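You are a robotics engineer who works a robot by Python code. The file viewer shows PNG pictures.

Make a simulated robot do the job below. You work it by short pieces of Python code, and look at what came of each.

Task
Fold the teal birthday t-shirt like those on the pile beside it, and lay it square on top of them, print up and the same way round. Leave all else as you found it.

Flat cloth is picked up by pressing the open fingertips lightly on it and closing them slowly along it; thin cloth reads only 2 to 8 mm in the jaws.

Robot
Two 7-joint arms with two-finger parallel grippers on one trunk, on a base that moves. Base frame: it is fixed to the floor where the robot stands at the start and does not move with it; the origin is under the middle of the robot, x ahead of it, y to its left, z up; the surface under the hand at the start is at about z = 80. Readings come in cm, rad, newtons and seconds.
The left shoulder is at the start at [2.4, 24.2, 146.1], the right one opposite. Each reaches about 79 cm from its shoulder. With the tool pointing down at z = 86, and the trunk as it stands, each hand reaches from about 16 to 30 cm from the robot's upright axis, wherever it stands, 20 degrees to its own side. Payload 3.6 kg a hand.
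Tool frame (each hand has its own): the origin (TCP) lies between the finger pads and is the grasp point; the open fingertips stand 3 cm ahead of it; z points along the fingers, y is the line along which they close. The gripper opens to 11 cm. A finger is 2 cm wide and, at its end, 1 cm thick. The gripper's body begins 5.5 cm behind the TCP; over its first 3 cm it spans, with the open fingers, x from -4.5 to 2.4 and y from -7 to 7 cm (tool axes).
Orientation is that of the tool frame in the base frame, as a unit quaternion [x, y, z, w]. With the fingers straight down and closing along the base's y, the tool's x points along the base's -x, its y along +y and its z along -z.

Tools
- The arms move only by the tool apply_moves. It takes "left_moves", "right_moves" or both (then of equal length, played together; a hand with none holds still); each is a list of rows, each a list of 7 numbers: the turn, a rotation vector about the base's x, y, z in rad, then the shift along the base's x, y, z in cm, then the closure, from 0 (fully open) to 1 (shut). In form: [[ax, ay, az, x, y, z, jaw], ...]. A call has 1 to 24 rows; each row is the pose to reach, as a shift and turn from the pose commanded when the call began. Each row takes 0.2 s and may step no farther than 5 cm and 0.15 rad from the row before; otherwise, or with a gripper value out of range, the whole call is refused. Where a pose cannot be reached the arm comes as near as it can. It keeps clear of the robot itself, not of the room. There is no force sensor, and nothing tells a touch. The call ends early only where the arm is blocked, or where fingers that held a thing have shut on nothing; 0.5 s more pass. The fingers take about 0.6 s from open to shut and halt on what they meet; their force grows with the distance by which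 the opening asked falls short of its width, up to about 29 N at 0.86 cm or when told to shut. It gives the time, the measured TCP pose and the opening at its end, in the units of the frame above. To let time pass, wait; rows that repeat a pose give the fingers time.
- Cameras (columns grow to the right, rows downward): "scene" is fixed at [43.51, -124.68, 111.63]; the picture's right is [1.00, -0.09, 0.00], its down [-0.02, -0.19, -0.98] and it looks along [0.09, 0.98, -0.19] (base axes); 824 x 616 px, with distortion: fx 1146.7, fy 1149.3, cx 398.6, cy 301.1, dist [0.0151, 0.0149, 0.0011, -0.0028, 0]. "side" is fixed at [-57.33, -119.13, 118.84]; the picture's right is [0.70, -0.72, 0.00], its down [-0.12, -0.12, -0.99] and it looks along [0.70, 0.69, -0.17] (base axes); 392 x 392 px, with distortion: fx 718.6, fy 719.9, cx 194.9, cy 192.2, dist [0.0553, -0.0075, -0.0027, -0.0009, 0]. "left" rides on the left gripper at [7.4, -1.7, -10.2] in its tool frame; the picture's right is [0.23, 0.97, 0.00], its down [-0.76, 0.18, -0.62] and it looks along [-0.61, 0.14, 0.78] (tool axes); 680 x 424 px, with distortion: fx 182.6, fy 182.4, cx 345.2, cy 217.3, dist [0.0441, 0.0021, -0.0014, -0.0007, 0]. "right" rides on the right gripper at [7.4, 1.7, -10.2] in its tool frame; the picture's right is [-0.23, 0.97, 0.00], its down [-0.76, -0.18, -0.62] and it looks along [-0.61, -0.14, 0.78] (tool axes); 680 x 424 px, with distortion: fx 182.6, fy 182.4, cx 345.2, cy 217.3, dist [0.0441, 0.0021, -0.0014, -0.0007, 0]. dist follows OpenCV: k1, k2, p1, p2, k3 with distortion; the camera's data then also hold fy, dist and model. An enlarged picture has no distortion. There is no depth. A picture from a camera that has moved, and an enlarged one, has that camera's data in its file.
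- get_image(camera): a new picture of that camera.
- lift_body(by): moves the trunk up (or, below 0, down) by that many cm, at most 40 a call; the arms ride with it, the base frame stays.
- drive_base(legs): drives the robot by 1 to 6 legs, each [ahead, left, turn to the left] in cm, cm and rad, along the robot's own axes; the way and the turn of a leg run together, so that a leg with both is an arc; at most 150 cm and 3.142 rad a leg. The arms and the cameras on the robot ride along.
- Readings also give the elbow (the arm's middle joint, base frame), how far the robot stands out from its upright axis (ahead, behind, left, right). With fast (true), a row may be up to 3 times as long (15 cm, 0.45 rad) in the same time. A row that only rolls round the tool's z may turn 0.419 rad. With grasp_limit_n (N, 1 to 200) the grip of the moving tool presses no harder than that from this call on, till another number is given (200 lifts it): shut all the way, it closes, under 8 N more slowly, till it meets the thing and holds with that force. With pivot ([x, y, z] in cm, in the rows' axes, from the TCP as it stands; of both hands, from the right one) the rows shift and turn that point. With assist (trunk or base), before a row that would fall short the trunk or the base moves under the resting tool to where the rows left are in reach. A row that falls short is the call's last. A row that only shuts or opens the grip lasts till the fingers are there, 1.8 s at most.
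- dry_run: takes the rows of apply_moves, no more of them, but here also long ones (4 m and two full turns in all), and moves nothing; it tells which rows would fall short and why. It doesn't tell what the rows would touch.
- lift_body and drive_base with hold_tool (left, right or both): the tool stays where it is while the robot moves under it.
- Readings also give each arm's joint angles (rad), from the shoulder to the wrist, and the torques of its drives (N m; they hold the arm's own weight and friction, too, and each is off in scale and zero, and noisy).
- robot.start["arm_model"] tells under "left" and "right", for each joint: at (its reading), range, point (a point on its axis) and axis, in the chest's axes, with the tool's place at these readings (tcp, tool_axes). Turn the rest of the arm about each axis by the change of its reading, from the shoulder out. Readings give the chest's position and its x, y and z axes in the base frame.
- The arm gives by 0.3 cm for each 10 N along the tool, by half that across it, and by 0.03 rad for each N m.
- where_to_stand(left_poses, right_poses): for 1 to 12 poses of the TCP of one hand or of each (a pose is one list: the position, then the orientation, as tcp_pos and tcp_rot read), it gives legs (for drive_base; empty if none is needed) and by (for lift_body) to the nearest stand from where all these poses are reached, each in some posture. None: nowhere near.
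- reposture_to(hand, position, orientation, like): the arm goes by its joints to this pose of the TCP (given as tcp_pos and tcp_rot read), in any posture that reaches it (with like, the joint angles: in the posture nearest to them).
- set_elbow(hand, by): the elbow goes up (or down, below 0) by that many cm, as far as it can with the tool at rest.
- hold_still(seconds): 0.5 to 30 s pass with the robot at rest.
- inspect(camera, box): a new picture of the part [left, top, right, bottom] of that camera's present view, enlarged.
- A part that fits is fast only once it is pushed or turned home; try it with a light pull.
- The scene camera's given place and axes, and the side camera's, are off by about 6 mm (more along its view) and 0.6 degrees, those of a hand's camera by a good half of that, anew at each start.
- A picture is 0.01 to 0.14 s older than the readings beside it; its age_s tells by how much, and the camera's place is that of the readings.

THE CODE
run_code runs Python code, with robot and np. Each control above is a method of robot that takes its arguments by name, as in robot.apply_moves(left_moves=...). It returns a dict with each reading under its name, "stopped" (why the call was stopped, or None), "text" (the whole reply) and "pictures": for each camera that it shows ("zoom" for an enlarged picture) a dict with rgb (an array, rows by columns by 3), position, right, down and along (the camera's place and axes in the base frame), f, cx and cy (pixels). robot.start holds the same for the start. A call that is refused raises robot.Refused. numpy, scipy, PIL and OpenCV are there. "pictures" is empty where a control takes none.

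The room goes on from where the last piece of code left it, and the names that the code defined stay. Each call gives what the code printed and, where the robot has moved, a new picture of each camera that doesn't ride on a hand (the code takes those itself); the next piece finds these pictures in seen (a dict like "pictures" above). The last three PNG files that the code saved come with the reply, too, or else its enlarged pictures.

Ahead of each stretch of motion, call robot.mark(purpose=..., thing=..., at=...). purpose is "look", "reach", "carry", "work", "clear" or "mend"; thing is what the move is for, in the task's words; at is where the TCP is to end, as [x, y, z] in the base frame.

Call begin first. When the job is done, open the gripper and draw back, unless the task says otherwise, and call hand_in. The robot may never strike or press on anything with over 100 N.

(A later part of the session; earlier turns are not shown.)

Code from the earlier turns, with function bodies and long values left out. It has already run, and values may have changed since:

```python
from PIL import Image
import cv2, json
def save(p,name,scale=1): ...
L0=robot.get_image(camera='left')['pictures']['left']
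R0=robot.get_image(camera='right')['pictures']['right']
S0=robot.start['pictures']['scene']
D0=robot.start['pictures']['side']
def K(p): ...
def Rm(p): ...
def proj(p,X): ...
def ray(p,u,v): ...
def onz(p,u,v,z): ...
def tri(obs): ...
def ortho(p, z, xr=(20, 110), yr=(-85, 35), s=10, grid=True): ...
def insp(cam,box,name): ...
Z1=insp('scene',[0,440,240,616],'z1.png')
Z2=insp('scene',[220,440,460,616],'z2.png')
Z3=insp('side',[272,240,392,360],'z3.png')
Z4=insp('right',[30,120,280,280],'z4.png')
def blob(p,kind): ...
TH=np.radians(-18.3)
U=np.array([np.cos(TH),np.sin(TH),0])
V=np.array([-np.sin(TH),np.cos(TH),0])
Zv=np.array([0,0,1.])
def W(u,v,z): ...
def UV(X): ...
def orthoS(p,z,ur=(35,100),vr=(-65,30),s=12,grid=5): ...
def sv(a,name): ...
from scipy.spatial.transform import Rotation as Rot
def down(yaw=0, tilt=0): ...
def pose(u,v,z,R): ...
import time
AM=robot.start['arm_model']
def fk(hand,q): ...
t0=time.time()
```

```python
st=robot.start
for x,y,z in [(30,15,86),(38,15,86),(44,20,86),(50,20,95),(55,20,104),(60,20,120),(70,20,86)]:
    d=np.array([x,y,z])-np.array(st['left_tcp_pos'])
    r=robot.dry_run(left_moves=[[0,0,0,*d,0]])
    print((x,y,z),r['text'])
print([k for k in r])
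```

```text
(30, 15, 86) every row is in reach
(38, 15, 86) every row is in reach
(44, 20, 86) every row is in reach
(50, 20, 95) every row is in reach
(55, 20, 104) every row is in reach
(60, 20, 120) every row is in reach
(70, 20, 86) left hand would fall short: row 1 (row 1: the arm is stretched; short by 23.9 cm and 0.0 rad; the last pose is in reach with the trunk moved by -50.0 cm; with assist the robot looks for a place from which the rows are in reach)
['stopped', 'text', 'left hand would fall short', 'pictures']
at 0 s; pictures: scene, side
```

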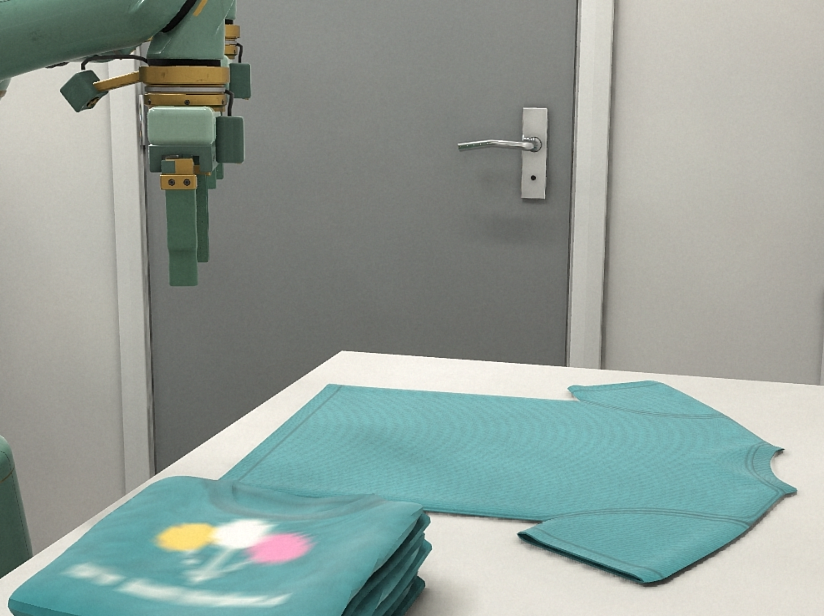

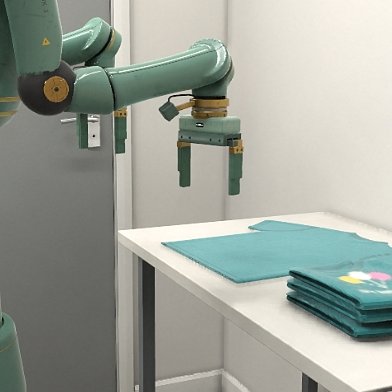

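```python
import re
for z in (86,100,120):
    out=[]
    for x in range(46,96,2):
        d=np.array([x,24,z])-np.array(st['left_tcp_pos'])
        r=robot.dry_run(left_moves=[[0,0,0,*d,0]])
        m=re.search(r'trunk moved by (-?[\d.]+)',r['text'])
        out.append((x,'ok' if 'every' in r['text'] else (m.group(1) if m else 'no')))
    print(z,out)
print(r['text'])
for nm,p,uvs in (('L',L0,[(390,50),(320,22),(420,40)]),('R',R0,[(385,20),(375,25)])):
    for uv in uvs: print(nm,uv,[np.round(onz(p,*uv,z),1) for z in (0,20,40,60)])
print([np.round(onz(S0,*uv,z),1) for uv in [(12,460),(30,560)] for z in (70,60)])
print(tri([(S0,13,460),(D0,14,322)]))
Z8=insp('left',[260,0,480,140],'z8.png')
Z9=insp('side',[0,0,200,392],'z9.png')
```

```text
86 [(46, 'ok'), (48, '-10.0'), (50, '-15.0'), (52, '-15.0'), (54, '-20.0'), (56, '-20.0'), (58, '-25.0'), (60, '-25.0'), (62, '-30.0'), (64, '-35.0'), (66, '-40.0'), (68, '-40.0'), (70, '-45.0'), (72, '-40.0'), (74, '-45.0'), (76, '-50.0'), (78, '-30.0'), (80, '-30.0'), (82, '-30.0'), (84, '-30.0'), (86, '-30.0'), (88, '-30.0'), (90, '-30.0'), (92, '-30.0'), (94, '-15.0')]
100 [(46, 'ok'), (48, 'ok'), (50, 'ok'), (52, 'ok'), (54, 'ok'), (56, 'ok'), (58, '-15.0'), (60, '-20.0'), (62, '-25.0'), (64, '-30.0'), (66, '-25.0'), (68, '-30.0'), (70, '-40.0'), (72, '-50.0'), (74, '-30.0'), (76, '-15.0'), (78, '-15.0'), (80, '-30.0'), (82, '-30.0'), (84, '-30.0'), (86, '-15.0'), (88, '-15.0'), (90, '-30.0'), (92, '-30.0'), (94, '-30.0')]
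120 [(46, 'ok'), (48, 'ok'), (50, 'ok'), (52, 'ok'), (54, 'ok'), (56, 'ok'), (58, 'ok'), (60, 'ok'), (62, 'ok'), (64, '-20.0'), (66, 'no'), (68, '-15.0'), (70, 'no'), (72, 'no'), (74, 'no'), (76, 'no'), (78, '-15.0'), (80, 'no'), (82, 'no'), (84, 'no'), (86, 'no'), (88, '-15.0'), (90, 'no'), (92, 'no'), (94, 'no')]
left hand would fall short: row 1 (row 1: the arm is stretched; short by 40.4 cm and 0.0 rad; no clear posture reaches the last pose from here; it does with the base 45.0 cm ahead and 0.0 to the left; with assist the robot looks for a place from which the rows are in reach)
L (390, 50) [array([16.3, 15.2,  0. ]), array([18.2, 11.9, 20. ]), array([20.1,  8.6, 40. ]), array([22. ,  5.4, 60. ])]
L (320, 22) [array([ 15.2, -16.8,   0. ]), array([ 17.3, -14.4,  20. ]), array([ 19.4, -12.1,  40. ]), array([21.5, -9.8, 60. ])]
L (420, 40) [array([10.7, 26.8,  0. ]), array([13.6, 21.5, 20. ]), array([16.5, 16.2, 40. ]), array([19.4, 10.9, 60. ])]
R (385, 20) [array([ 17. , -11.1,   0. ]), array([ 19. , -14.6,  20. ]), array([ 20.9, -18. ,  40. ]), array([ 22.8, -21.5,  60. ])]
R (375, 25) [array([ 17.4, -15.1,   0. ]), array([ 19.3, -17.9,  20. ]), array([ 21.1, -20.6,  40. ]), array([ 23. , -23.4,  60. ])]
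[array([11.3,  1.7, 70. ]), array([ 3.6, 32.1, 60. ]), array([ 19.5, -26.4,  70. ]), array([13.7, -2.7, 60. ])]
(array([12.50781563, -2.66606478, 71.16735181]), array([0.27, 0.27]))
at 0 s; pictures: scene, side, z8.png, z9.png
```

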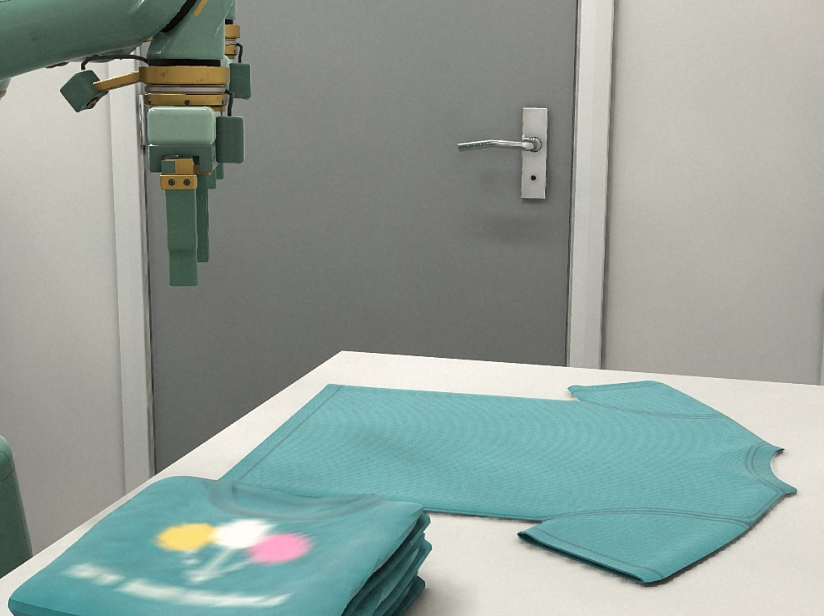

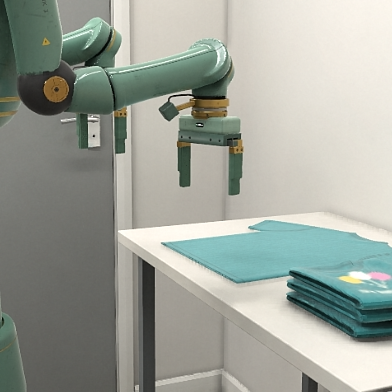

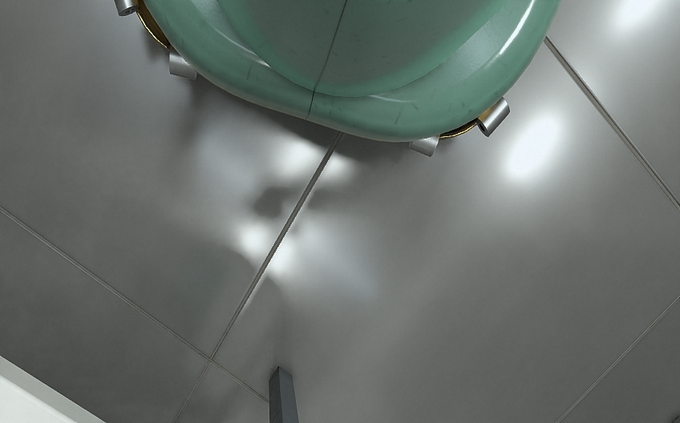

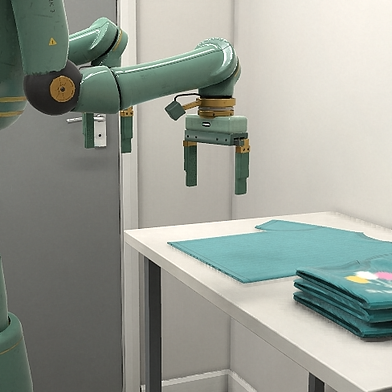

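```python
from scipy.optimize import least_squares
def rodr(a,t):
    Kx=np.array([[0,-a[2],a[1]],[a[2],0,-a[0]],[-a[1],a[0],0]]); return np.eye(3)+np.sin(t)*Kx+(1-np.cos(t))*Kx@Kx
MM={h:dict(p=np.array(AM[h]['point']),a=np.array(AM[h]['axis'])/np.linalg.norm(AM[h]['axis'],axis=1)[:,None],at=np.array(AM[h]['at']),rng=np.array(AM[h]['range']),tcp=np.array(AM[h]['tcp']),ax=np.array(AM[h]['tool_axes']).T) for h in AM}
def fk(hand,q):
    m=MM[hand]; R=np.eye(3); t=np.zeros(3); pts=np.zeros((7,3)); axs=np.zeros((7,3))
    for i in range(7):
        p=R@m['p'][i]+t; a=R@m['a'][i]; pts[i]=p; axs[i]=a
        Ri=rodr(a,q[i]-m['at'][i]); R=Ri@R; t=Ri@(t-p)+p
    return R@m['tcp']+t, R@m['ax'], pts, axs
def ik(hand,p,R,q0,n=60,marg=0.05):
    m=MM[hand]; q=np.array(q0,float); lo=m['rng'][:,0]+marg; hi=m['rng'][:,1]-marg; lo[3]=0.3
    for it in range(n):
        pp,RR,pts,axs=fk(hand,q)
        e=np.r_[p-pp,20*cv2.Rodrigues(R@RR.T)[0].ravel()]
        if np.linalg.norm(e)<0.03: break
        J=np.vstack([np.cross(axs,pp-pts).T,20*axs.T])
        free=np.ones(7,bool)
        for _ in range(3):
            Jf=J*free; dq=Jf.T@np.linalg.solve(Jf@Jf.T+1.0*np.eye(6),e)
            bad=((q<=lo+1e-6)&(dq<0))|((q>=hi-1e-6)&(dq>0))
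            if not bad.any(): break
            free&=~bad
        s=np.abs(dq).max()
        if s>0.25: dq*=0.25/s
        q=np.clip(q+dq,lo,hi)
    return q,np.linalg.norm(e),pts
def chestT(u,v,hd,zc,bow=0,fwd=0.4):
    Rc=(Rot.from_rotvec((TH+hd)*Zv)*Rot.from_rotvec([0,bow,0])).as_matrix()
    return W(u,v,zc)+fwd*np.array([np.cos(TH+hd),np.sin(TH+hd),0]),Rc
def ori(yaw=0,pitch=0,roll=0):
    # shirt axes: pitch>0 fingers point +U ; roll>0 fingers point +V ; yaw about own axis first
    return Rot.from_rotvec(TH*Zv)*Rot.from_rotvec([roll,0,0])*Rot.from_rotvec([0,-pitch,0])*Rot.from_rotvec([0,0,yaw])*Rot.from_quat([0,1,0,0])
def tcp_from_tip(tip,R): return np.array(tip)-3*R.apply([0,0,1])
def segd(a,b,c,d):
    s=np.linspace(0,1,12)[:,None]; A=a+s*(b-a); B=c+s*(d-c); return np.linalg.norm(A[:,None]-B[None],axis=2).min()
def caps(hand,q):
    p,R,pts,_=fk(hand,q)
    return [(pts[1],pts[3],6),(pts[3],pts[5],5),(pts[5],p-9*R[:,2],5),(p-7*R[:,2]-5*R[:,1],p-7*R[:,2]+5*R[:,1],3.5),(p+R@[7.4,0,-10.2],p+R@[8,0,-11],2.5)]
def armgap(ql,qr):
    return min(segd(a,b,c,d)-r-s for a,b,r in caps('left',ql) for c,d,s in caps('right',qr))
def evalpath(hand,path,C,q0=None):
    pc,Rc=C; q=MM[hand]['at'] if q0 is None else q0; out=[]
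    for tip,R in path:
        q,e,pts=ik(hand,Rc.T@(tcp_from_tip(tip,R)-pc),Rc.T@R.as_matrix(),q); out.append((q,e,pts))
    return out
VC=-8.0
def foldpaths(pf,r0,r1,rn0,rn1):
    far=[];near=[]
    for a in np.linspace(0,np.pi,5):
        s=a/np.pi
        far.append((W(79,VC+8.85+14.5*np.cos(a),80.3+11*np.sin(a)),ori(0,pf,r0+(r1-r0)*s)))
        near.append((W(48,VC+8.85+6*np.cos(a),80.3+6*np.sin(a)),ori(0,0,rn0+(rn1-rn0)*s)))
    return far,near
for (u,v,hd) in [(22,-8,0),(22,-4,0),(22,0,0),(21,4,-0.3),(21,10,-0.5),(21,14,-0.6),(18,-8,0),(18,0,-0.1)]:
  for zc in (119,):
    C=chestT(u,v,hd,zc)
    for pf in (0.25,0.5):
        far,near=foldpaths(pf,0,0,0,0.4)
        a=evalpath('left',far,C); b=evalpath('right',near,C)
        print((u,v,hd,zc,pf),'far',[round(x[1],1) for x in a],'near',[round(x[1],1) for x in b],'gap',[round(armgap(x[0],y[0]),1) for x,y in zip(a,b)])
```

```text
(22, -8, 0, 119, 0.25) far [np.float64(0.0), np.float64(0.0), np.float64(0.0), np.float64(0.0), np.float64(0.0)] near [np.float64(2.5), np.float64(0.7), np.float64(1.3), np.float64(0.0), np.float64(0.0)] gap [np.float64(6.2), np.float64(3.6), np.float64(3.0), np.float64(3.9), np.float64(6.3)]
(22, -8, 0, 119, 0.5) far [np.float64(0.0), np.float64(0.0), np.float64(0.0), np.float64(0.0), np.float64(0.0)] near [np.float64(2.5), np.float64(0.7), np.float64(1.3), np.float64(0.0), np.float64(0.0)] gap [np.float64(7.0), np.float64(5.3), np.float64(4.0), np.float64(3.1), np.float64(3.9)]
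(22, -4, 0, 119, 0.25) far [np.float64(0.0), np.float64(0.0), np.float64(0.0), np.float64(0.0), np.float64(1.9)] near [np.float64(0.0), np.float64(1.8), np.float64(2.4), np.float64(1.3), np.float64(0.0)] gap [np.float64(6.3), np.float64(5.4), np.float64(5.0), np.float64(6.8), np.float64(8.0)]
(22, -4, 0, 119, 0.5) far [np.float64(0.0), np.float64(0.0), np.float64(0.0), np.float64(0.0), np.float64(0.0)] near [np.float64(0.0), np.float64(1.8), np.float64(2.4), np.float64(1.3), np.float64(0.0)] gap [np.float64(6.5), np.float64(6.7), np.float64(5.5), np.float64(4.9), np.float64(4.7)]
(22, 0, 0, 119, 0.25) far [np.float64(0.0), np.float64(0.0), np.float64(0.0), np.float64(0.5), np.float64(4.2)] near [np.float64(0.6), np.float64(2.3), np.float64(2.9), np.float64(2.0), np.float64(0.0)] gap [np.float64(8.1), np.float64(7.3), np.float64(7.1), np.float64(10.5), np.float64(9.6)]
(22, 0, 0, 119, 0.5) far [np.float64(0.0), np.float64(0.0), np.float64(0.0), np.float64(0.0), np.float64(2.5)] near [np.float64(0.6), np.float64(2.3), np.float64(2.9), np.float64(2.0), np.float64(0.0)] gap [np.float64(7.7), np.float64(8.0), np.float64(6.9), np.float64(6.6), np.float64(7.1)]
(21, 4, -0.3, 119, 0.25) far [np.float64(0.0), np.float64(0.0), np.float64(0.0), np.float64(0.0), np.float64(0.9)] near [np.float64(0.2), np.float64(2.2), np.float64(3.3), np.float64(2.7), np.float64(0.0)] gap [np.float64(9.9), np.float64(9.0), np.float64(8.2), np.float64(9.5), np.float64(8.6)]
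(21, 4, -0.3, 119, 0.5) far [np.float64(0.0), np.float64(0.0), np.float64(0.0), np.float64(0.0), np.float64(0.0)] near [np.float64(0.2), np.float64(2.2), np.float64(3.3), np.float64(2.7), np.float64(0.0)] gap [np.float64(9.7), np.float64(9.7), np.float64(8.3), np.float64(7.9), np.float64(6.6)]
(21, 10, -0.5, 119, 0.25) far [np.float64(0.0), np.float64(0.0), np.float64(0.0), np.float64(0.0), np.float64(0.7)] near [np.float64(0.3), np.float64(2.5), np.float64(3.8), np.float64(0.0), np.float64(0.0)] gap [np.float64(12.3), np.float64(11.1), np.float64(10.2), np.float64(11.0), np.float64(10.3)]
(21, 10, -0.5, 119, 0.5) far [np.float64(0.0), np.float64(0.0), np.float64(0.0), np.float64(0.0), np.float64(0.0)] near [np.float64(0.3), np.float64(2.5), np.float64(3.8), np.float64(0.0), np.float64(0.0)] gap [np.float64(11.6), np.float64(11.4), np.float64(9.9), np.float64(8.6), np.float64(7.8)]
(21, 14, -0.6, 119, 0.25) far [np.float64(0.0), np.float64(0.0), np.float64(0.0), np.float64(0.0), np.float64(1.2)] near [np.float64(0.3), np.float64(2.7), np.float64(4.1), np.float64(0.0), np.float64(0.0)] gap [np.float64(13.5), np.float64(12.3), np.float64(11.5), np.float64(12.1), np.float64(11.1)]
(21, 14, -0.6, 119, 0.5) far [np.float64(0.0), np.float64(0.0), np.float64(0.0), np.float64(0.0), np.float64(0.0)] near [np.float64(0.3), np.float64(2.7), np.float64(4.1), np.float64(0.0), np.float64(0.0)] gap [np.float64(11.7), np.float64(11.6), np.float64(10.6), np.float64(9.0), np.float64(8.0)]
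(18, -8, 0, 119, 0.25) far [np.float64(0.0), np.float64(0.0), np.float64(0.0), np.float64(0.0), np.float64(2.5)] near [np.float64(3.3), np.float64(0.4), np.float64(0.4), np.float64(0.0), np.float64(0.0)] gap [np.float64(6.4), np.float64(3.9), np.float64(3.3), np.float64(4.0), np.float64(4.8)]
(18, -8, 0, 119, 0.5) far [np.float64(0.0), np.float64(0.0), np.float64(0.0), np.float64(0.0), np.float64(0.0)] near [np.float64(3.3), np.float64(0.4), np.float64(0.4), np.float64(0.0), np.float64(0.0)] gap [np.float64(6.7), np.float64(4.8), np.float64(3.3), np.float64(3.1), np.float64(2.5)]
(18, 0, -0.1, 119, 0.25) far [np.float64(0.0), np.float64(0.0), np.float64(0.0), np.float64(0.9), np.float64(4.1)] near [np.float64(0.0), np.float64(0.4), np.float64(0.4), np.float64(0.0), np.float64(0.0)] gap [np.float64(7.8), np.float64(6.6), np.float64(6.3), np.float64(6.5), np.float64(7.6)]
(18, 0, -0.1, 119, 0.5) far [np.float64(0.0), np.float64(0.0), np.float64(0.0), np.float64(0.0), np.float64(3.3)] near [np.float64(0.0), np.float64(0.4), np.float64(0.4), np.float64(0.0), np.float64(0.0)] gap [np.float64(7.2), np.float64(7.0), np.float64(5.6), np.float64(5.0), np.float64(6.6)]
at 0 s; pictures: none, as the robot has not moved
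```

```python
def best_ik(hand,tip,R,C,nseed=8,seed=0):
    pc,Rc=C; rs=np.random.RandomState(seed); m=MM[hand]; sols=[]
    for k in range(nseed):
        q0=m['at'].copy()
        if k: q0[:5]+=rs.randn(5)*[0.4,0.6,0.6,0.3,0.5]; q0=np.clip(q0,m['rng'][:,0]+.1,m['rng'][:,1]-.1)
        q,e,pts=ik(hand,Rc.T@(tcp_from_tip(tip,R)-pc),Rc.T@R.as_matrix(),q0)
        sols.append((round(e,1),-round(min((q-m['rng'][:,0]).min(),(m['rng'][:,1]-q).min()),2),k,q,pts))
    sols.sort(key=lambda s:s[:3]); return sols[0]
np.set_printoptions(precision=2,suppress=True,linewidth=160)
def mirror(path):
    out=[]
    for tip,(y,p,r) in path: out.append(((tip[0],2*VC-tip[1],tip[2]),(-y,p,-r)))
    return out
def fp(pf,r0,r1,pn,rn0,rn1):
    far=[];near=[]
    for a in np.linspace(0,np.pi,3):
        s=a/np.pi
        far.append(((79,VC+8.85+14.5*np.cos(a),80.3+11*np.sin(a)),(0,pf,r0+(r1-r0)*s)))
        near.append(((48,VC+8.85+6*np.cos(a),80.3+6*np.sin(a)),(0,pn,rn0+(rn1-rn0)*s)))
    return far,near
for (u,v,hd,zc) in [(21,-8,0,121),(21,-8,0,124)]:
    C=chestT(u,v,hd,zc)
    far,near=fp(0.45,0,0.0,0.15,0,0.4)
    print((u,v,hd,zc))
    for hand,path in (('left',far),('right',near),('right',mirror(far)),('left',mirror(near))):
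        for tip,o in path:
            s=best_ik(hand,W(*tip),ori(*o),C)
            print('  ',hand,np.round(tip,1),s[0],s[1],s[3],'elbow',UV(C[0]+C[1]@s[4][3]))
```

```text
(21, -8, 0, 121)
   left [79.  15.4 80.3] 0.0 -0.94 [ 0.8   0.53 -0.97  1.34  1.04 -1.4   1.07] elbow [ 44.59  30.03 102.59]
   left [79.   0.9 91.3] 0.0 -0.58 [ 0.89  0.18 -0.82  1.41  1.07 -1.96  1.39] elbow [ 48.83  19.56 103.08]
   left [ 79.  -13.6  80.3] 0.0 -0.15 [ 0.99 -0.25 -1.13  0.65  0.81 -1.36  1.31] elbow [ 48.77   5.79 105.92]
   right [48.   6.8 80.3] 3.9 -0.05 [ 0.25 -0.35 -1.02  1.6   1.92  2.68  2.95] elbow [ 31.8  -19.09  93.83]
   right [48.   0.8 86.3] 0.0 -0.08 [ 0.05 -0.32 -0.83  1.97  1.89  2.62  2.82] elbow [ 26.71 -20.17  92.27]
   right [48.  -5.2 80.3] 0.0 -0.06 [-0.2  -0.18 -0.55  2.1   2.45  2.09  2.95] elbow [ 19.9  -25.02  90.72]
   right [ 79.  -31.4  80.3] 0.0 -0.31 [ 0.51 -0.09  0.1   1.34  2.54  1.67  2.56] elbow [ 40.95 -29.59  95.23]
   right [ 79.  -16.8  91.3] 0.0 -0.23 [ 0.68 -0.17 -0.29  1.41  2.35  2.07  2.76] elbow [ 44.79 -26.03  99.  ]
   right [79.  -2.3 80.3] 5.3 -0.05 [ 0.66 -0.35 -0.32  1.    2.56  1.56  2.95] elbow [ 43.28 -20.57  99.8 ]
   left [ 48.  -22.8  80.3] 0.0 -0.14 [ 0.6  -0.26 -1.35  1.47  1.22 -2.28  2.27] elbow [40.54  5.38 97.15]
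   left [ 48.  -16.8  86.3] 0.0 -0.39 [ 0.55 -0.01 -1.2   1.97  1.39 -2.42  2.36] elbow [40.56 13.22 94.99]
   left [ 48.  -10.8  80.3] 0.0 -0.42 [ 0.05  0.13 -0.81  2.1   0.94 -2.    1.6 ] elbow [27.03 18.07 89.96]
(21, -8, 0, 124)
   left [79.  15.4 80.3] 0.0 -0.92 [ 0.79  0.52 -1.02  1.26  1.   -1.29  1.04] elbow [ 44.63  29.41 105.18]
   left [79.   0.9 91.3] 0.0 -0.59 [ 0.88  0.19 -0.88  1.37  1.02 -1.84  1.35] elbow [ 48.41  19.99 105.58]
   left [ 79.  -13.6  80.3] 0.0 -0.07 [ 1.   -0.33 -1.18  0.43  0.79 -1.17  1.23] elbow [ 48.06   3.49 109.51]
   right [48.   6.8 80.3] 5.3 -0.05 [ 0.16 -0.35 -0.94  1.59  2.    2.5   2.95] elbow [ 29.46 -19.21  96.16]
   right [48.   0.8 86.3] 0.0 -0.05 [-0.05 -0.35 -0.77  1.92  1.99  2.37  2.92] elbow [ 23.95 -19.51  95.37]
   right [48.  -5.2 80.3] 0.0 -0.09 [-0.26 -0.24 -0.48  2.02  2.49  1.94  2.91] elbow [ 18.08 -23.31  94.44]
   right [ 79.  -31.4  80.3] 0.0 -0.29 [ 0.49 -0.12  0.14  1.26  2.57  1.54  2.59] elbow [ 40.65 -28.98  98.09]
   right [ 79.  -16.8  91.3] 0.0 -0.18 [ 0.62 -0.23 -0.21  1.37  2.33  1.94  2.76] elbow [ 43.37 -24.55 101.15]
   right [79.  -2.3 80.3] 5.9 -0.05 [ 0.64 -0.35 -0.27  0.93  2.62  1.43  2.95] elbow [ 42.93 -20.69 102.41]
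   left [ 48.  -22.8  80.3] 0.0 -0.14 [ 0.54 -0.26 -1.34  1.4   1.08 -2.16  2.15] elbow [39.09  5.43 99.15]
   left [ 48.  -16.8  86.3] 0.0 -0.39 [ 0.43 -0.01 -1.16  1.91  1.2  -2.33  2.18] elbow [37.46 13.08 96.21]
   left [ 48.  -10.8  80.3] 0.0 -0.49 [ 0.05  0.17 -0.84  2.02  0.86 -1.83  1.53] elbow [26.97 19.32 93.05]
at 0 s; pictures: none, as the robot has not moved
```

```python
from scipy.spatial.transform import Slerp
ST=dict(robot.start)
CMD={}
def upd(r):
    for k,v in r.items():
        if k not in ('pictures',): ST[k]=v
    return r
def meas(h): return np.array(ST[h+'_tcp_pos'],float),Rot.from_quat(ST[h+'_tcp_rot'])
def sync(hs=('left','right')):
    for h in hs: CMD[h]=meas(h)
sync(); JAW={'left':0.,'right':0.}
def tipof(p,R): return p+3*R.apply([0,0,1])
def jaw(w): return float(np.clip(1-w/11.,0,1))
def rows_for(h,poses):
    p0,R0=CMD[h]
    return [[*map(float,(R*R0.inv()).as_rotvec()),*map(float,p-p0),float(j)] for p,R,j in poses]
def P(u,v,z,yaw=0,pitch=0,roll=0,w=0):
    R=ori(yaw,pitch,roll); return (tcp_from_tip(W(u,v,z),R),R,jaw(w))
def virt(pose,u,v,hd,dz):
    # pose seen from a stand (u,v,hd) with trunk lower by dz, put in front of the robot as it stands now
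    x,y,h=ST['robot x, y, heading']; Rz=Rot.from_rotvec((h-TH-hd)*Zv)
    p,R,j=pose; return (Rz.apply(p-W(u,v,0))+np.array([x,y,dz]),Rz*R,j)
def fold_poses(side,pf=0.45,pn=0.15,yf=0,yn=0,n=7):
    far=[];near=[]
    for a in np.linspace(0,np.pi,n):
        s=a/np.pi
        far.append(P(79,VC+side*(8.85+14.5*np.cos(a)),80.3+11*np.sin(a),yf,pf,0,0))
        near.append(P(48,VC+side*(8.85+6*np.cos(a)),80.3+6*np.sin(a),yn,pn,side*0.4*s,0))
    return far,near
for su in (21,23):
  for dz in (22,25):
    far,near=fold_poses(1)
    r=robot.dry_run(left_moves=rows_for('left',[virt(p,su,-8,0,dz) for p in far])); print(su,dz,'L far',r['text'])
    r=robot.dry_run(right_moves=rows_for('right',[virt(p,su,-8,0,dz) for p in near])); print(su,dz,'R near',r['text'])
    far,near=fold_poses(-1)
    r=robot.dry_run(right_moves=rows_for('right',[virt(p,su,-8,0,dz) for p in far])); print(su,dz,'R far',r['text'])
    r=robot.dry_run(left_moves=rows_for('left',[virt(p,su,-8,0,dz) for p in near])); print(su,dz,'L near',r['text'])
```

```text
21 22 L far every row is in reach
21 22 R near right hand would fall short: row 1, 2, 3, 4, 5, 6, 7 (row 1: the arm would meet the other arm; short by 24.9 cm and 0.087 rad; another posture of the arm reaches the last pose; with assist the robot looks for a place from which the rows are in reach)
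21 22 R far right hand would fall short: row 5, 6, 7 (row 5: the arm would meet the other arm; short by 0.9 cm and 0.0 rad; the last pose is in reach with the trunk moved by -10.0 cm; with assist the robot looks for a place from which the rows are in reach)
21 22 L near every row is in reach
21 25 L far every row is in reach
21 25 R near right hand would fall short: row 1, 2, 3, 4, 5, 6, 7 (row 1: the arm would meet the other arm; short by 25.2 cm and 0.087 rad; the last pose is in reach with the trunk moved by 15.0 cm; with assist the robot looks for a place from which the rows are in reach)
21 25 R far right hand would fall short: row 6, 7 (row 6: the arm would meet the robot's body; short by 6.2 cm and 0.0 rad; another posture of the arm reaches the last pose; with assist the robot looks for a place from which the rows are in reach)
21 25 L near every row is in reach
23 22 L far every row is in reach
23 22 R near right hand would fall short: row 1, 2, 3, 4, 5, 6, 7 (row 1: the arm would meet the other arm; short by 24.7 cm and 0.087 rad; another posture of the arm reaches the last pose; with assist the robot looks for a place from which the rows are in reach)
23 22 R far right hand would fall short: row 5, 6, 7 (row 5: the arm would meet the robot's body; short by 2.0 cm and 0.0 rad; the last pose is in reach with the trunk moved by -10.0 cm; with assist the robot looks for a place from which the rows are in reach)
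23 22 L near every row is in reach
23 25 L far every row is in reach
23 25 R near right hand would fall short: row 1, 2, 3, 4, 5, 6, 7 (row 1: the arm would meet the other arm; short by 24.6 cm and 0.087 rad; the last pose is in reach with the trunk moved by 15.0 cm; with assist the robot looks for a place from which the rows are in reach)
23 25 R far right hand would fall short: row 6, 7 (row 6: the arm would meet the robot's body; short by 6.7 cm and 0.0 rad; the last pose is in reach with the trunk moved by -5.0 cm; with assist the robot looks for a place from which the rows are in reach)
23 25 L near left hand would fall short: row 4, 5, 6, 7 (row 4: the arm would meet the robot's body; short by 0.7 cm and 0.017 rad; another posture of the arm reaches the last pose; with assist the robot looks for a place from which the rows are in reach)
at 0 s; pictures: scene, side
```

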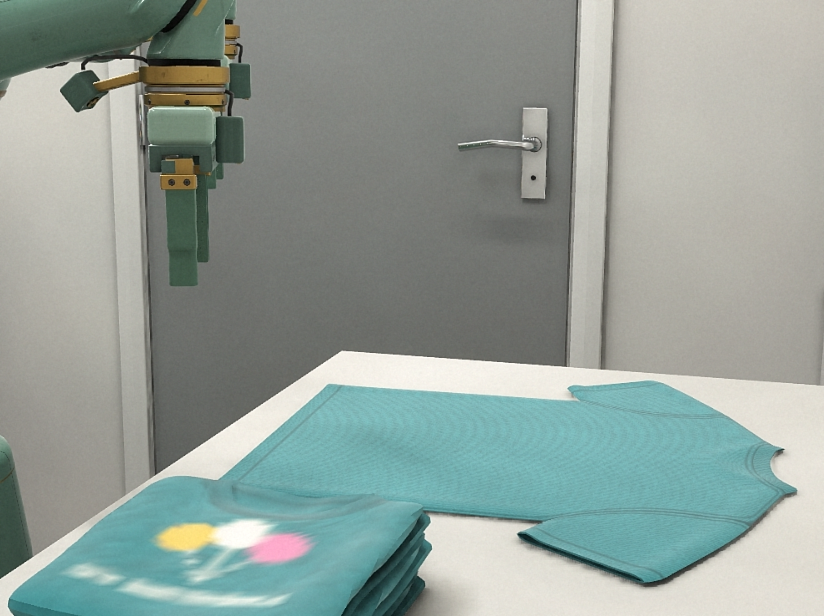

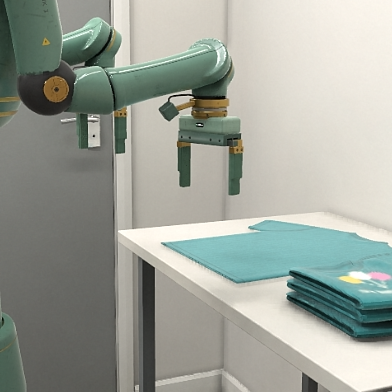

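```python
def short(r):
    t=r['text']; 
    return 'OK' if 'every' in t else ' | '.join(m[0]+' '+m[1]+': '+m[2][:48] for m in re.findall(r'(left|right) hand would fall short: row ([\d, ]+) \(row \d+: ([^)]*)',t))
def test(side,su,sv_,hd,dz,yR=0,pf=0.45,pn=0.15):
    far,near=fold_poses(side,pf,pn,yf=(yR if side<0 else 0),yn=(yR if side>0 else 0))
    Lp,Rp=(far,near) if side>0 else (near,far)
    Lp=[virt(p,su,sv_,hd,dz) for p in Lp]; Rp=[virt(p,su,sv_,hd,dz) for p in Rp]
    # first: left goes first / right turns in place
    pR,RR=CMD['right']; pL,RL=CMD['left']
    mid=(pR,Rot.from_rotvec(yR/2*Zv)*RR,0); mid2=(pR,Rot.from_rotvec(yR*Zv)*RR,0)
    if side>0:
        Lq=[Lp[0],Lp[0]]+Lp; Rq=[mid,mid2]+Rp
    else:
        Lq=[(pL+[0,15,0],RL,0)]*3+Lp; Rq=[mid,mid2,Rp[0]]+Rp
    try: return short(robot.dry_run(left_moves=rows_for('left',Lq),right_moves=rows_for('right',Rq)))
    except robot.Refused as e: return str(e)
for yR in (0,0.5,3.1):
  for stand in [(21,-8,0,25),(19,-8,0,25),(20,-2,-0.15,25),(20,4,-0.3,25)]:
    print(yR,stand,'leftfold',test(1,*stand,yR))
    su,s_,hd,dz=stand
    print(yR,(su,2*VC-s_,-hd,dz),'rightfold',test(-1,su,2*VC-s_,-hd,dz,yR))
```

```text
0 (21, -8, 0, 25) leftfold right 3, 4, 5, 6, 7, 8, 9: the arm would meet the robot's body; short by 14
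0 (21, -8.0, 0, 25) rightfold left 4, 5: the arm would meet the other arm; short by 6.1 c | right 9, 10: the arm would meet the robot's body; short by 4.
0 (19, -8, 0, 25) leftfold right 3, 4, 5, 6, 7, 8, 9: the arm would meet the robot's body; short by 15
0 (19, -8.0, 0, 25) rightfold left 4: the arm would meet the other arm; short by 5.1 c | right 9, 10: the arm would meet the robot's body; short by 5.
0 (20, -2, -0.15, 25) leftfold right 3, 4, 5, 6: the arm would meet the robot's body; short by 10
0 (20, -14.0, 0.15, 25) rightfold left 4, 5: the arm would meet the other arm; short by 3.9 c | right 9, 10: the arm would meet the robot's body; short by 6.
0 (20, 4, -0.3, 25) leftfold right 3, 4: the arm would meet the robot's body; short by 7.
0 (20, -20.0, 0.3, 25) rightfold left 4, 5: the arm would meet the robot's body; short by 2. | right 8, 9, 10: the arm would meet the robot's body; short by 1.
0.5 (21, -8, 0, 25) leftfold right 3, 4, 5: the arm would meet the robot's body; short by 13
0.5 (21, -8.0, 0, 25) rightfold left 4, 5: the arm would meet the other arm; short by 4.9 c
0.5 (19, -8, 0, 25) leftfold right 3, 4, 5: the arm would meet the robot's body; short by 13
0.5 (19, -8.0, 0, 25) rightfold left 4: the arm would meet the other arm; short by 4.2 c | right 10: joint 2, 5, 7 at its end (1 is at the shoulder
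0.5 (20, -2, -0.15, 25) leftfold right 3: the arm would meet the robot's body; short by 11
0.5 (20, -14.0, 0.15, 25) rightfold left 4: the arm would meet the other arm; short by 3.6 c | right 10: joint 2, 7 at its end (1 is at the shoulder
0.5 (20, 4, -0.3, 25) leftfold right 3: the arm would meet the robot's body; short by 5.
0.5 (20, -20.0, 0.3, 25) rightfold left 4, 5: the arm would meet the robot's body; short by 2. | right 10: joint 2, 7 at its end (1 is at the shoulder
3.1 (21, -8, 0, 25) leftfold right 3: the arm would meet the robot's body; short by 14
3.1 (21, -8.0, 0, 25) rightfold left 4, 5: the arm would meet the other arm; short by 4.0 c
3.1 (19, -8, 0, 25) leftfold right 3: the arm would meet the robot's body; short by 13
3.1 (19, -8.0, 0, 25) rightfold left 4, 5: the arm would meet the other arm; short by 2.3 c | right 10: joint 2, 5 at its end (1 is at the shoulder
3.1 (20, -2, -0.15, 25) leftfold right 3, 4, 5, 6, 7, 8, 9: the arm would meet the robot's body; short by 20
3.1 (20, -14.0, 0.15, 25) rightfold left 4, 5: the arm would meet the other arm; short by 1.2 c
3.1 (20, 4, -0.3, 25) leftfold right 3, 4, 5, 6, 7, 8, 9: the arm would meet the robot's body; short by 18
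3.1 (20, -20.0, 0.3, 25) rightfold OK
at 0 s; pictures: scene, side
```

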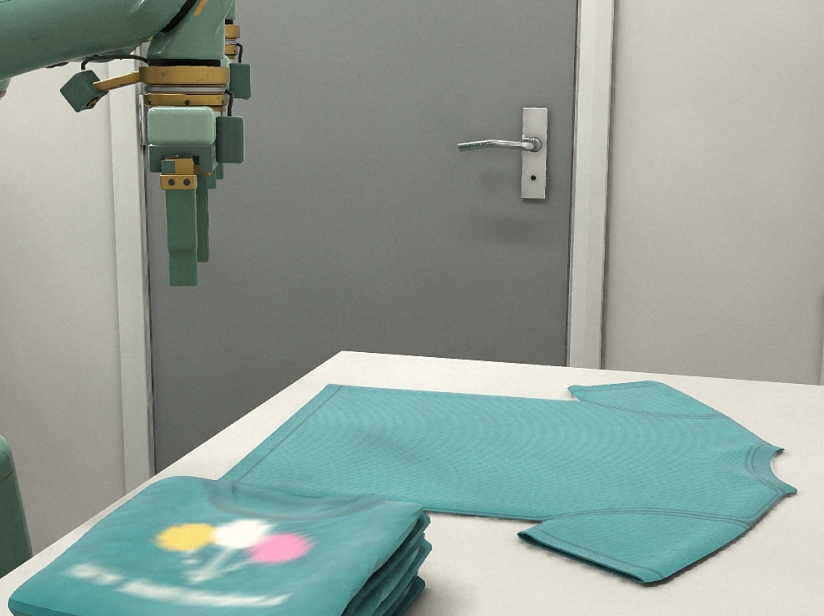

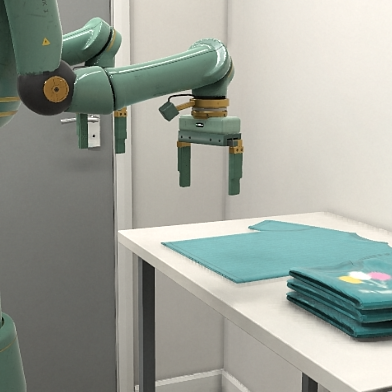

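```python
stand=(20,-14,0.15,25)
hov=P(79,-31.4,90,0,0.45,0,0)
pv,Rv,_=virt(hov,*stand)
C=chestT(20,-14,0.15,121.1)
q,e,pts=ik('right',C[1].T@(hov[0]-C[0]),C[1].T@hov[1].as_matrix(),[0.8,0.6,-0.97,1.34,1.04,-1.6,1.07])
print(q,e,pv)
q0=np.array(ST['right_joint angles'])
for s in np.linspace(0,1,7): print(fk('right',q0+s*(q-q0))[0]+[0.4,0,146.1])
robot.mark(purpose='reach',thing="the t-shirt's right sleeve",at=[float(x) for x in pv])
r=upd(robot.reposture_to(hand='right',position=[float(x) for x in pv],orientation=[float(x) for x in Rv.as_quat()],like=[float(x) for x in q]))
print(r['text']); sync()
R1=robot.get_image(camera='right')['pictures']['right']; save(R1,'R1.png',2)
```

```text
[ 0.83  0.65 -0.85  1.63  1.23 -1.8   1.4 ] 0.0006404199135322699 [ 54.68 -25.71 117.7 ]
[ 35.4  -31.79  99.73]
[ 48.06 -41.32 111.47]
[ 58.08 -37.77 129.65]
[ 60.8  -23.11 140.34]
[ 58.4  -10.23 136.16]
[ 55.76 -11.13 123.88]
[ 54.45 -25.83 117.7 ]
time: 4.9
left_tcp_pos: [34.64, -1.77, 104.0]
left_tcp_rot: [0.001, 1.0, 0.0, -0.004]
left_gripper_width: 11.0
left_joint angles: [0.356, -0.117, -0.77, 1.525, 1.052, -2.36, 1.691]
left_joint torques: [9.68, -6.4, 1.38, 5.18, -0.01, 0.1, -0.13]
left_elbow: [14.8, 18.5, 117.82]
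right_tcp_pos: [54.72, -25.73, 117.7]
right_tcp_rot: [0.071, 0.972, -0.016, 0.223]
right_gripper_width: 11.0
right_joint angles: [0.85, 0.641, -0.845, 1.625, 1.23, -1.803, 1.388]
right_joint torques: [14.39, 2.48, 5.51, 3.51, -0.31, 0.1, 0.1]
right_elbow: [23.3, -41.11, 129.91]
trunk travel left (down, up): [-57.5, 18.8]
robot x, y, heading: [0.16, -0.05, 0.003]
stands out: [58.0, 28.0, 30.0, 49.0]
chest position: [0.42, -0.02, 146.06]
chest axes: [[0.9999, 0.0, -0.0109], [0.0, 1.0, 0.0001], [0.0109, -0.0001, 0.9999]]
at 5 s; pictures: scene, side, R1.png
```

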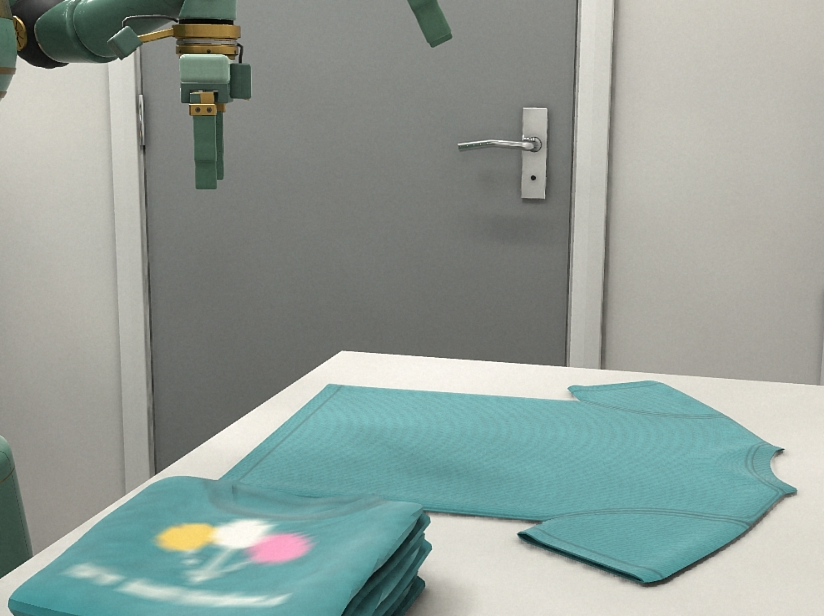

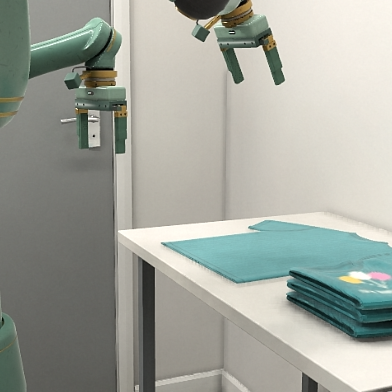

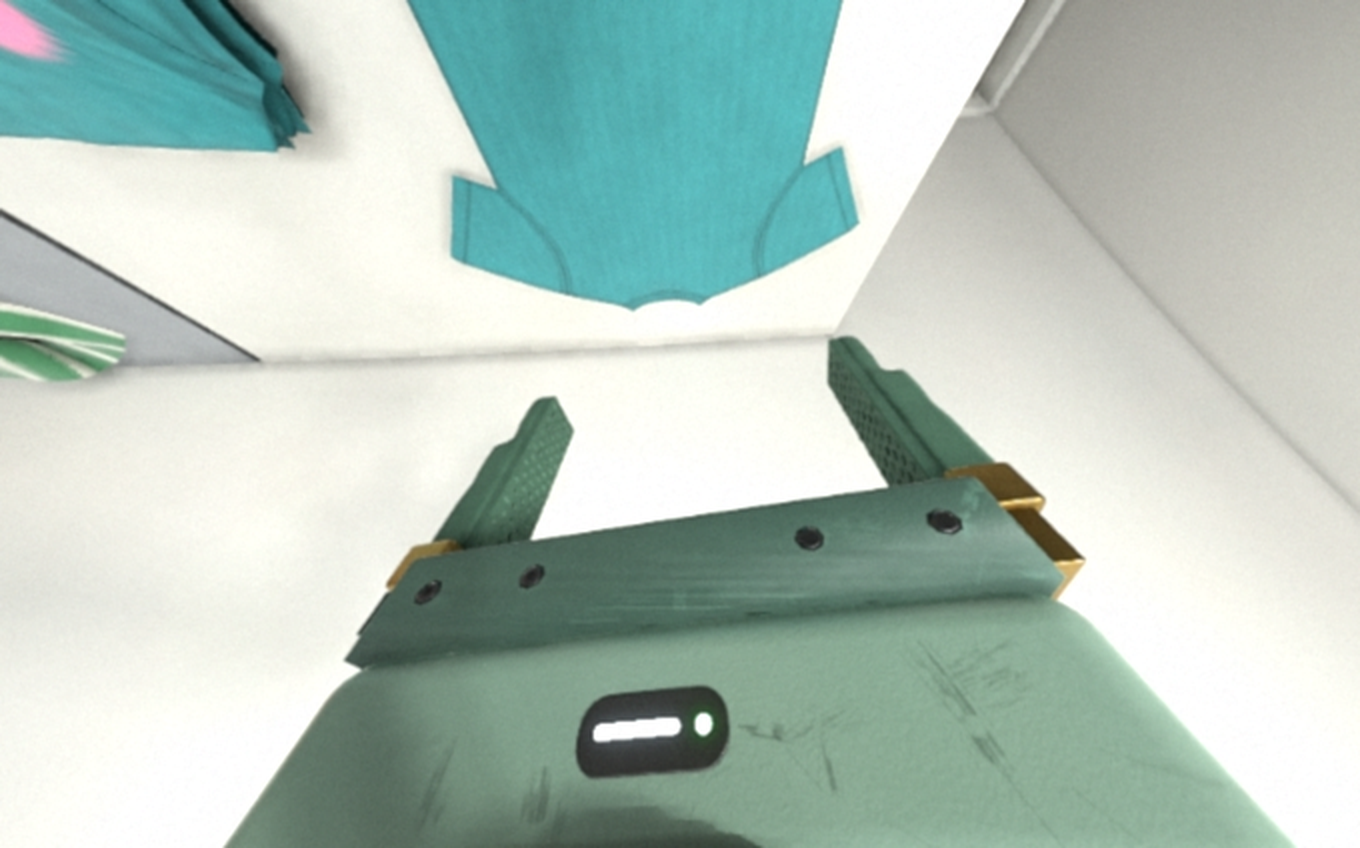

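```python
sv(orthoS(R1,80.4,ur=(50,105),vr=(-65,30)),'a.png')
def test(side,su,sv_,hd,dz,pf=0.45,pn=0.15):
    far,near=fold_poses(side,pf,pn)
    Lp,Rp=(far,near) if side>0 else (near,far)
    Lp=[virt(p,su,sv_,hd,dz) for p in Lp]; Rp=[virt(p,su,sv_,hd,dz) for p in Rp]
    pR,RR=CMD['right']; pL,RL=CMD['left']
    up=lambda q,d:(q[0]+[0,0,d],q[1],0)
    if side>0:
        Lq=[up(Lp[0],8),up(Lp[0],5)]+Lp; Rq=[(pR,RR,0),up(Rp[0],5)]+Rp
    else:
        Lq=[up(Lp[0],5)]*2+Lp; Rq=[up(Rp[0],8)]*2+Rp
    try: return short(robot.dry_run(left_moves=rows_for('left',Lq),right_moves=rows_for('right',Rq)))
    except robot.Refused as e: return str(e)
for pf in (0.3,0.45):
  for stand in [(21,-8,0,25),(22,-8,0,25),(19,-8,0,25),(21,-5,0,25),(21,-2,-0.15,25),(21,2,-0.25,25),(21,6,-0.35,25)]:
    su,s_,hd,dz=stand
    print(pf,stand,'leftfold',test(1,*stand,pf),'  || rightfold',test(-1,su,2*VC-s_,-hd,dz,pf))
```

```text
0.3 (21, -8, 0, 25) leftfold left 9: joint 2 at its end (1 is at the shoulder   || rightfold right 9: joint 2 at its end (1 is at the shoulder
0.3 (22, -8, 0, 25) leftfold right 7, 8: the arm would meet the robot's body; short by 1.   || rightfold left 7, 8: the arm would meet the robot's body; short by 2.
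0.3 (19, -8, 0, 25) leftfold left 9: joint 2 at its end (1 is at the shoulder   || rightfold right 9: joint 2 at its end (1 is at the shoulder
0.3 (21, -5, 0, 25) leftfold left 9: joint 2 at its end (1 is at the shoulder   || rightfold right 9: joint 2 at its end (1 is at the shoulder
0.3 (21, -2, -0.15, 25) leftfold left 9: joint 2 at its end (1 is at the shoulder | right 6, 7: the arm would meet the robot's body; short by 0.   || rightfold left 6, 7: the arm would meet the robot's body; short by 0. | right 9: joint 2 at its end (1 is at the shoulder
0.3 (21, 2, -0.25, 25) leftfold left 9: joint 2 at its end (1 is at the shoulder | right 6: the arm would meet the robot's body; short by 2.   || rightfold left 6: the arm would meet the robot's body; short by 2. | right 9: joint 2 at its end (1 is at the shoulder
0.3 (21, 6, -0.35, 25) leftfold left 9: the arm is stretched; short by 2.5 cm and 0.0 ra   || rightfold right 9: the arm is stretched; short by 2.7 cm and 0.0 ra
0.45 (21, -8, 0, 25) leftfold OK   || rightfold OK
0.45 (22, -8, 0, 25) leftfold right 7, 8: the arm would meet the robot's body; short by 1.   || rightfold left 7, 8: the arm would meet the robot's body; short by 2.
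0.45 (19, -8, 0, 25) leftfold OK   || rightfold OK
0.45 (21, -5, 0, 25) leftfold OK   || rightfold right 9: joint 2 at its end (1 is at the shoulder
0.45 (21, -2, -0.15, 25) leftfold right 6, 7: the arm would meet the robot's body; short by 0.   || rightfold left 6, 7: the arm would meet the robot's body; short by 0.
0.45 (21, 2, -0.25, 25) leftfold right 6: the arm would meet the robot's body; short by 2.   || rightfold left 6: the arm would meet the robot's body; short by 2.
0.45 (21, 6, -0.35, 25) leftfold OK   || rightfold OK
at 5 s; pictures: scene, side, a.png
```

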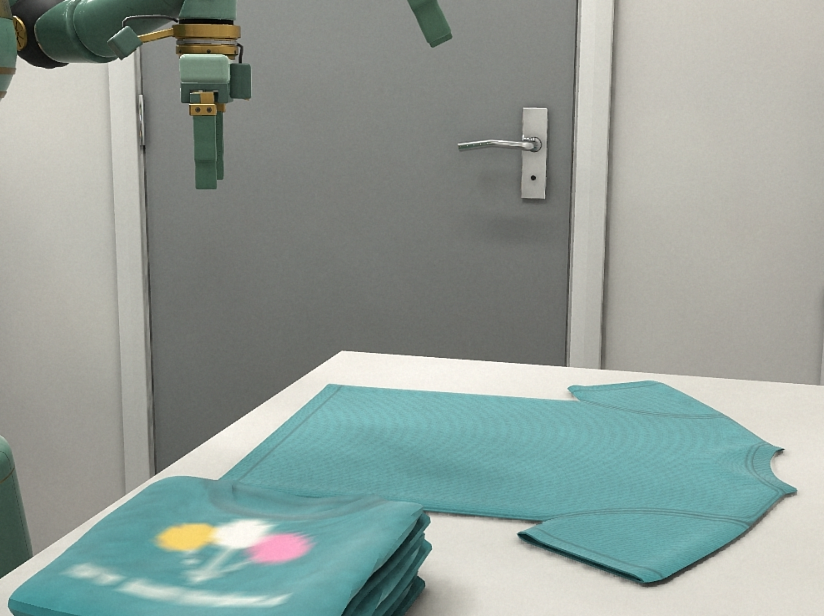

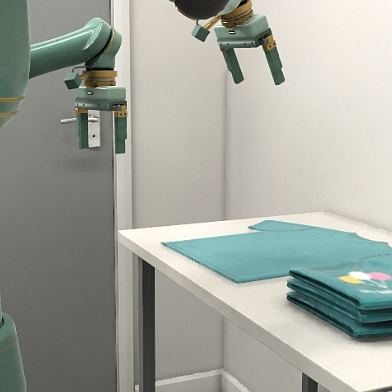

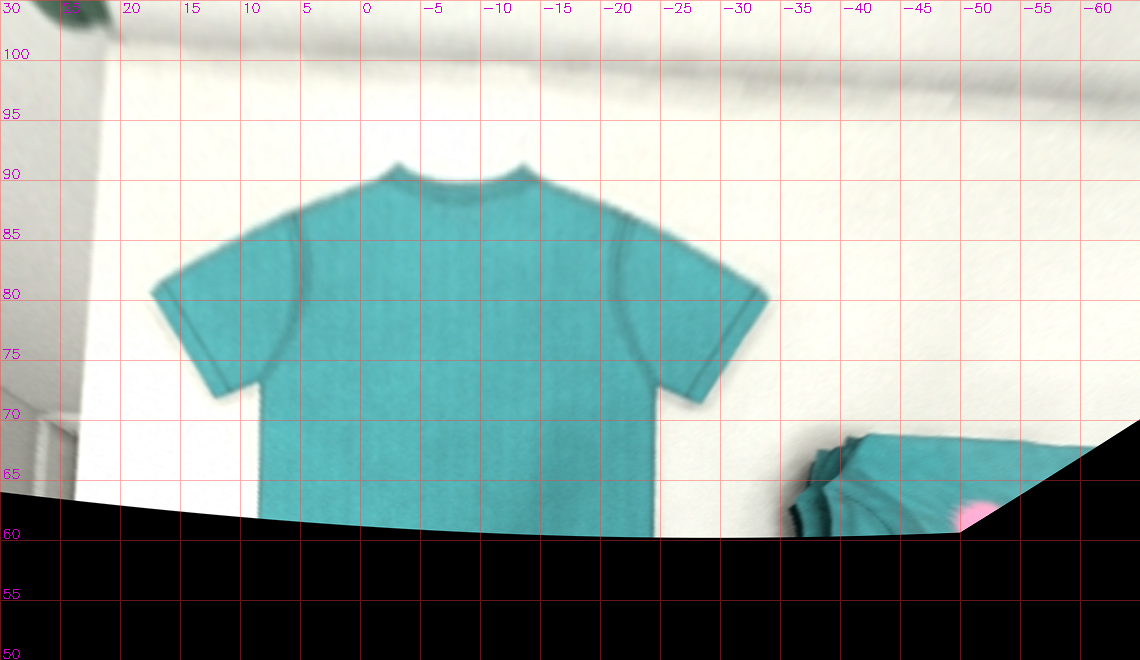

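```python
def interp(a,b,s):
    R=a[1]*Rot.from_rotvec(s*(a[1].inv()*b[1]).as_rotvec())
    return (a[0]+s*(b[0]-a[0]),R,a[2]+s*(b[2]-a[2]))
def cur(h): return (CMD[h][0],CMD[h][1],JAW[h])
def ease(s): return 0.5*s+0.5*(s*s*(3-2*s))
def line(a,b,n,jump_jaw=False):
    out=[interp(a,b,ease((i+1)/n)) for i in range(n)]
    if jump_jaw: out=[(p,R,b[2]) for p,R,_ in out]
    return out
def nsteps(a,b,d=4.0,r=0.115): return int(max(1,np.ceil(np.linalg.norm(b[0]-a[0])*1.25/d),np.ceil((a[1].inv()*b[1]).magnitude()*1.25/r)))
def go(L=None,R=None,dry=False,quiet=False,**kw):
    a={}
    if L is not None: a['left_moves']=rows_for('left',L)
    if R is not None: a['right_moves']=rows_for('right',R)
    if dry: 
        r=robot.dry_run(**a); return r['text']
    r=upd(robot.apply_moves(**a,**kw))
    for h,S in (('left',L),('right',R)):
        if S is not None:
            CMD[h]=(S[-1][0],S[-1][1]); JAW[h]=S[-1][2]
    if r['stopped'] or 'short' in r['text']: print('!!',r['stopped'],r['text'])
    if not quiet: rep()
    return r
def rep():
    for h in ('left','right'):
        p,R=meas(h); print(h,'tip',UV(tipof(p,R)),'err',UV(p-CMD[h][0]),'rot',round((R*CMD[h][1].inv()).magnitude(),3),'w',ST[h+'_gripper_width'],'elbow',UV(ST[h+'_elbow']),'tq',ST[h+'_joint torques'])
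stand=(20,-8,0,25)
Lh=virt(P(48,-22.3,87,0,0.15,0,3.8),*stand)
Rh=virt(P(79,-30.8,88,0,0.45,0,3.8),*stand)
n=max(nsteps(cur('left'),Lh),nsteps(cur('right'),Rh)); print(n)
Lp=line(cur('left'),Lh,n); Rp=line(cur('right'),Rh,n)
t=go(Lp,Rp,dry=True); print(t)
if 'every' in t:
    robot.mark(purpose='reach',thing="the t-shirt's right hem corner and sleeve",at=[float(x) for x in P(48,-22.3,80.3)[0]])
    go(Lp,Rp)
    x,y,h=ST['robot x, y, heading']; d=W(20,-8,0)[:2]-[x,y]; d=Rot.from_rotvec([0,0,-h]).apply([*d,0])[:2]; th=TH-h
    Vm=np.array([[np.sin(th)/th,-(1-np.cos(th))/th],[(1-np.cos(th))/th,np.sin(th)/th]]); al=np.linalg.solve(Vm,d); print(al,th)
    r=upd(robot.drive_base(legs=[[float(al[0]),float(al[1]),float(th)]])); print(r['text']); sync()
    print(UV([*ST['robot x, y, heading'][:2],0]),ST['robot x, y, heading'][2]-TH)
    L2=robot.get_image(camera='left')['pictures']['left']; R2=robot.get_image(camera='right')['pictures']['right']
    save(L2,'L.png',1.5); save(R2,'R.png',1.5)
```

```text
6
every row is in reach
left tip [ 31.22  -4.7  112.05] err [-0.04 -0.03  0.05] rot 0.005 w 3.79 elbow [ 21.17  21.97 129.6 ] tq [10.59, -4.74, 6.68, 2.7, -0.2, 0.01, -0.09]
right tip [ 63.38  -2.89 112.96] err [ 0.02  0.05 -0.04] rot 0.004 w 3.8 elbow [ 35.78 -27.98 129.7 ] tq [14.69, 2.79, 5.38, 4.28, -0.29, 0.2, 0.07]
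[ 18.37 -11.13] -0.3223952531149623
time: 9.8
left_tcp_pos: [37.89, -36.08, 115.01]
left_tcp_rot: [0.16, 0.984, -0.012, 0.074]
left_gripper_width: 3.79
left_joint angles: [0.979, -0.227, -1.492, 1.59, 1.639, -2.258, 2.517]
left_joint torques: [10.75, -5.32, 6.24, 3.71, -0.19, -0.07, -0.07]
left_elbow: [46.51, -8.89, 129.6]
right_tcp_pos: [63.75, -53.77, 115.71]
right_tcp_rot: [0.16, 0.961, -0.038, 0.221]
right_gripper_width: 3.8
right_joint angles: [0.888, 0.525, -0.876, 1.433, 1.164, -1.649, 1.141]
right_joint torques: [15.51, 2.24, 5.61, 4.09, -0.26, 0.14, 0.05]
right_elbow: [27.91, -57.58, 129.7]
trunk travel left (down, up): [-57.5, 18.8]
robot x, y, heading: [16.09, -14.08, -0.324]
stands out: [60.0, 32.0, 31.0, 46.0]
chest position: [16.6, -13.81, 146.2]
chest axes: [[0.9465, -0.3224, -0.0102], [0.3225, 0.9466, -0.0001], [0.0097, -0.0032, 0.9999]]
[19.7  -8.32  0.  ] -0.004604746885037703
at 10 s; pictures: scene, side, L.png, R.png
```

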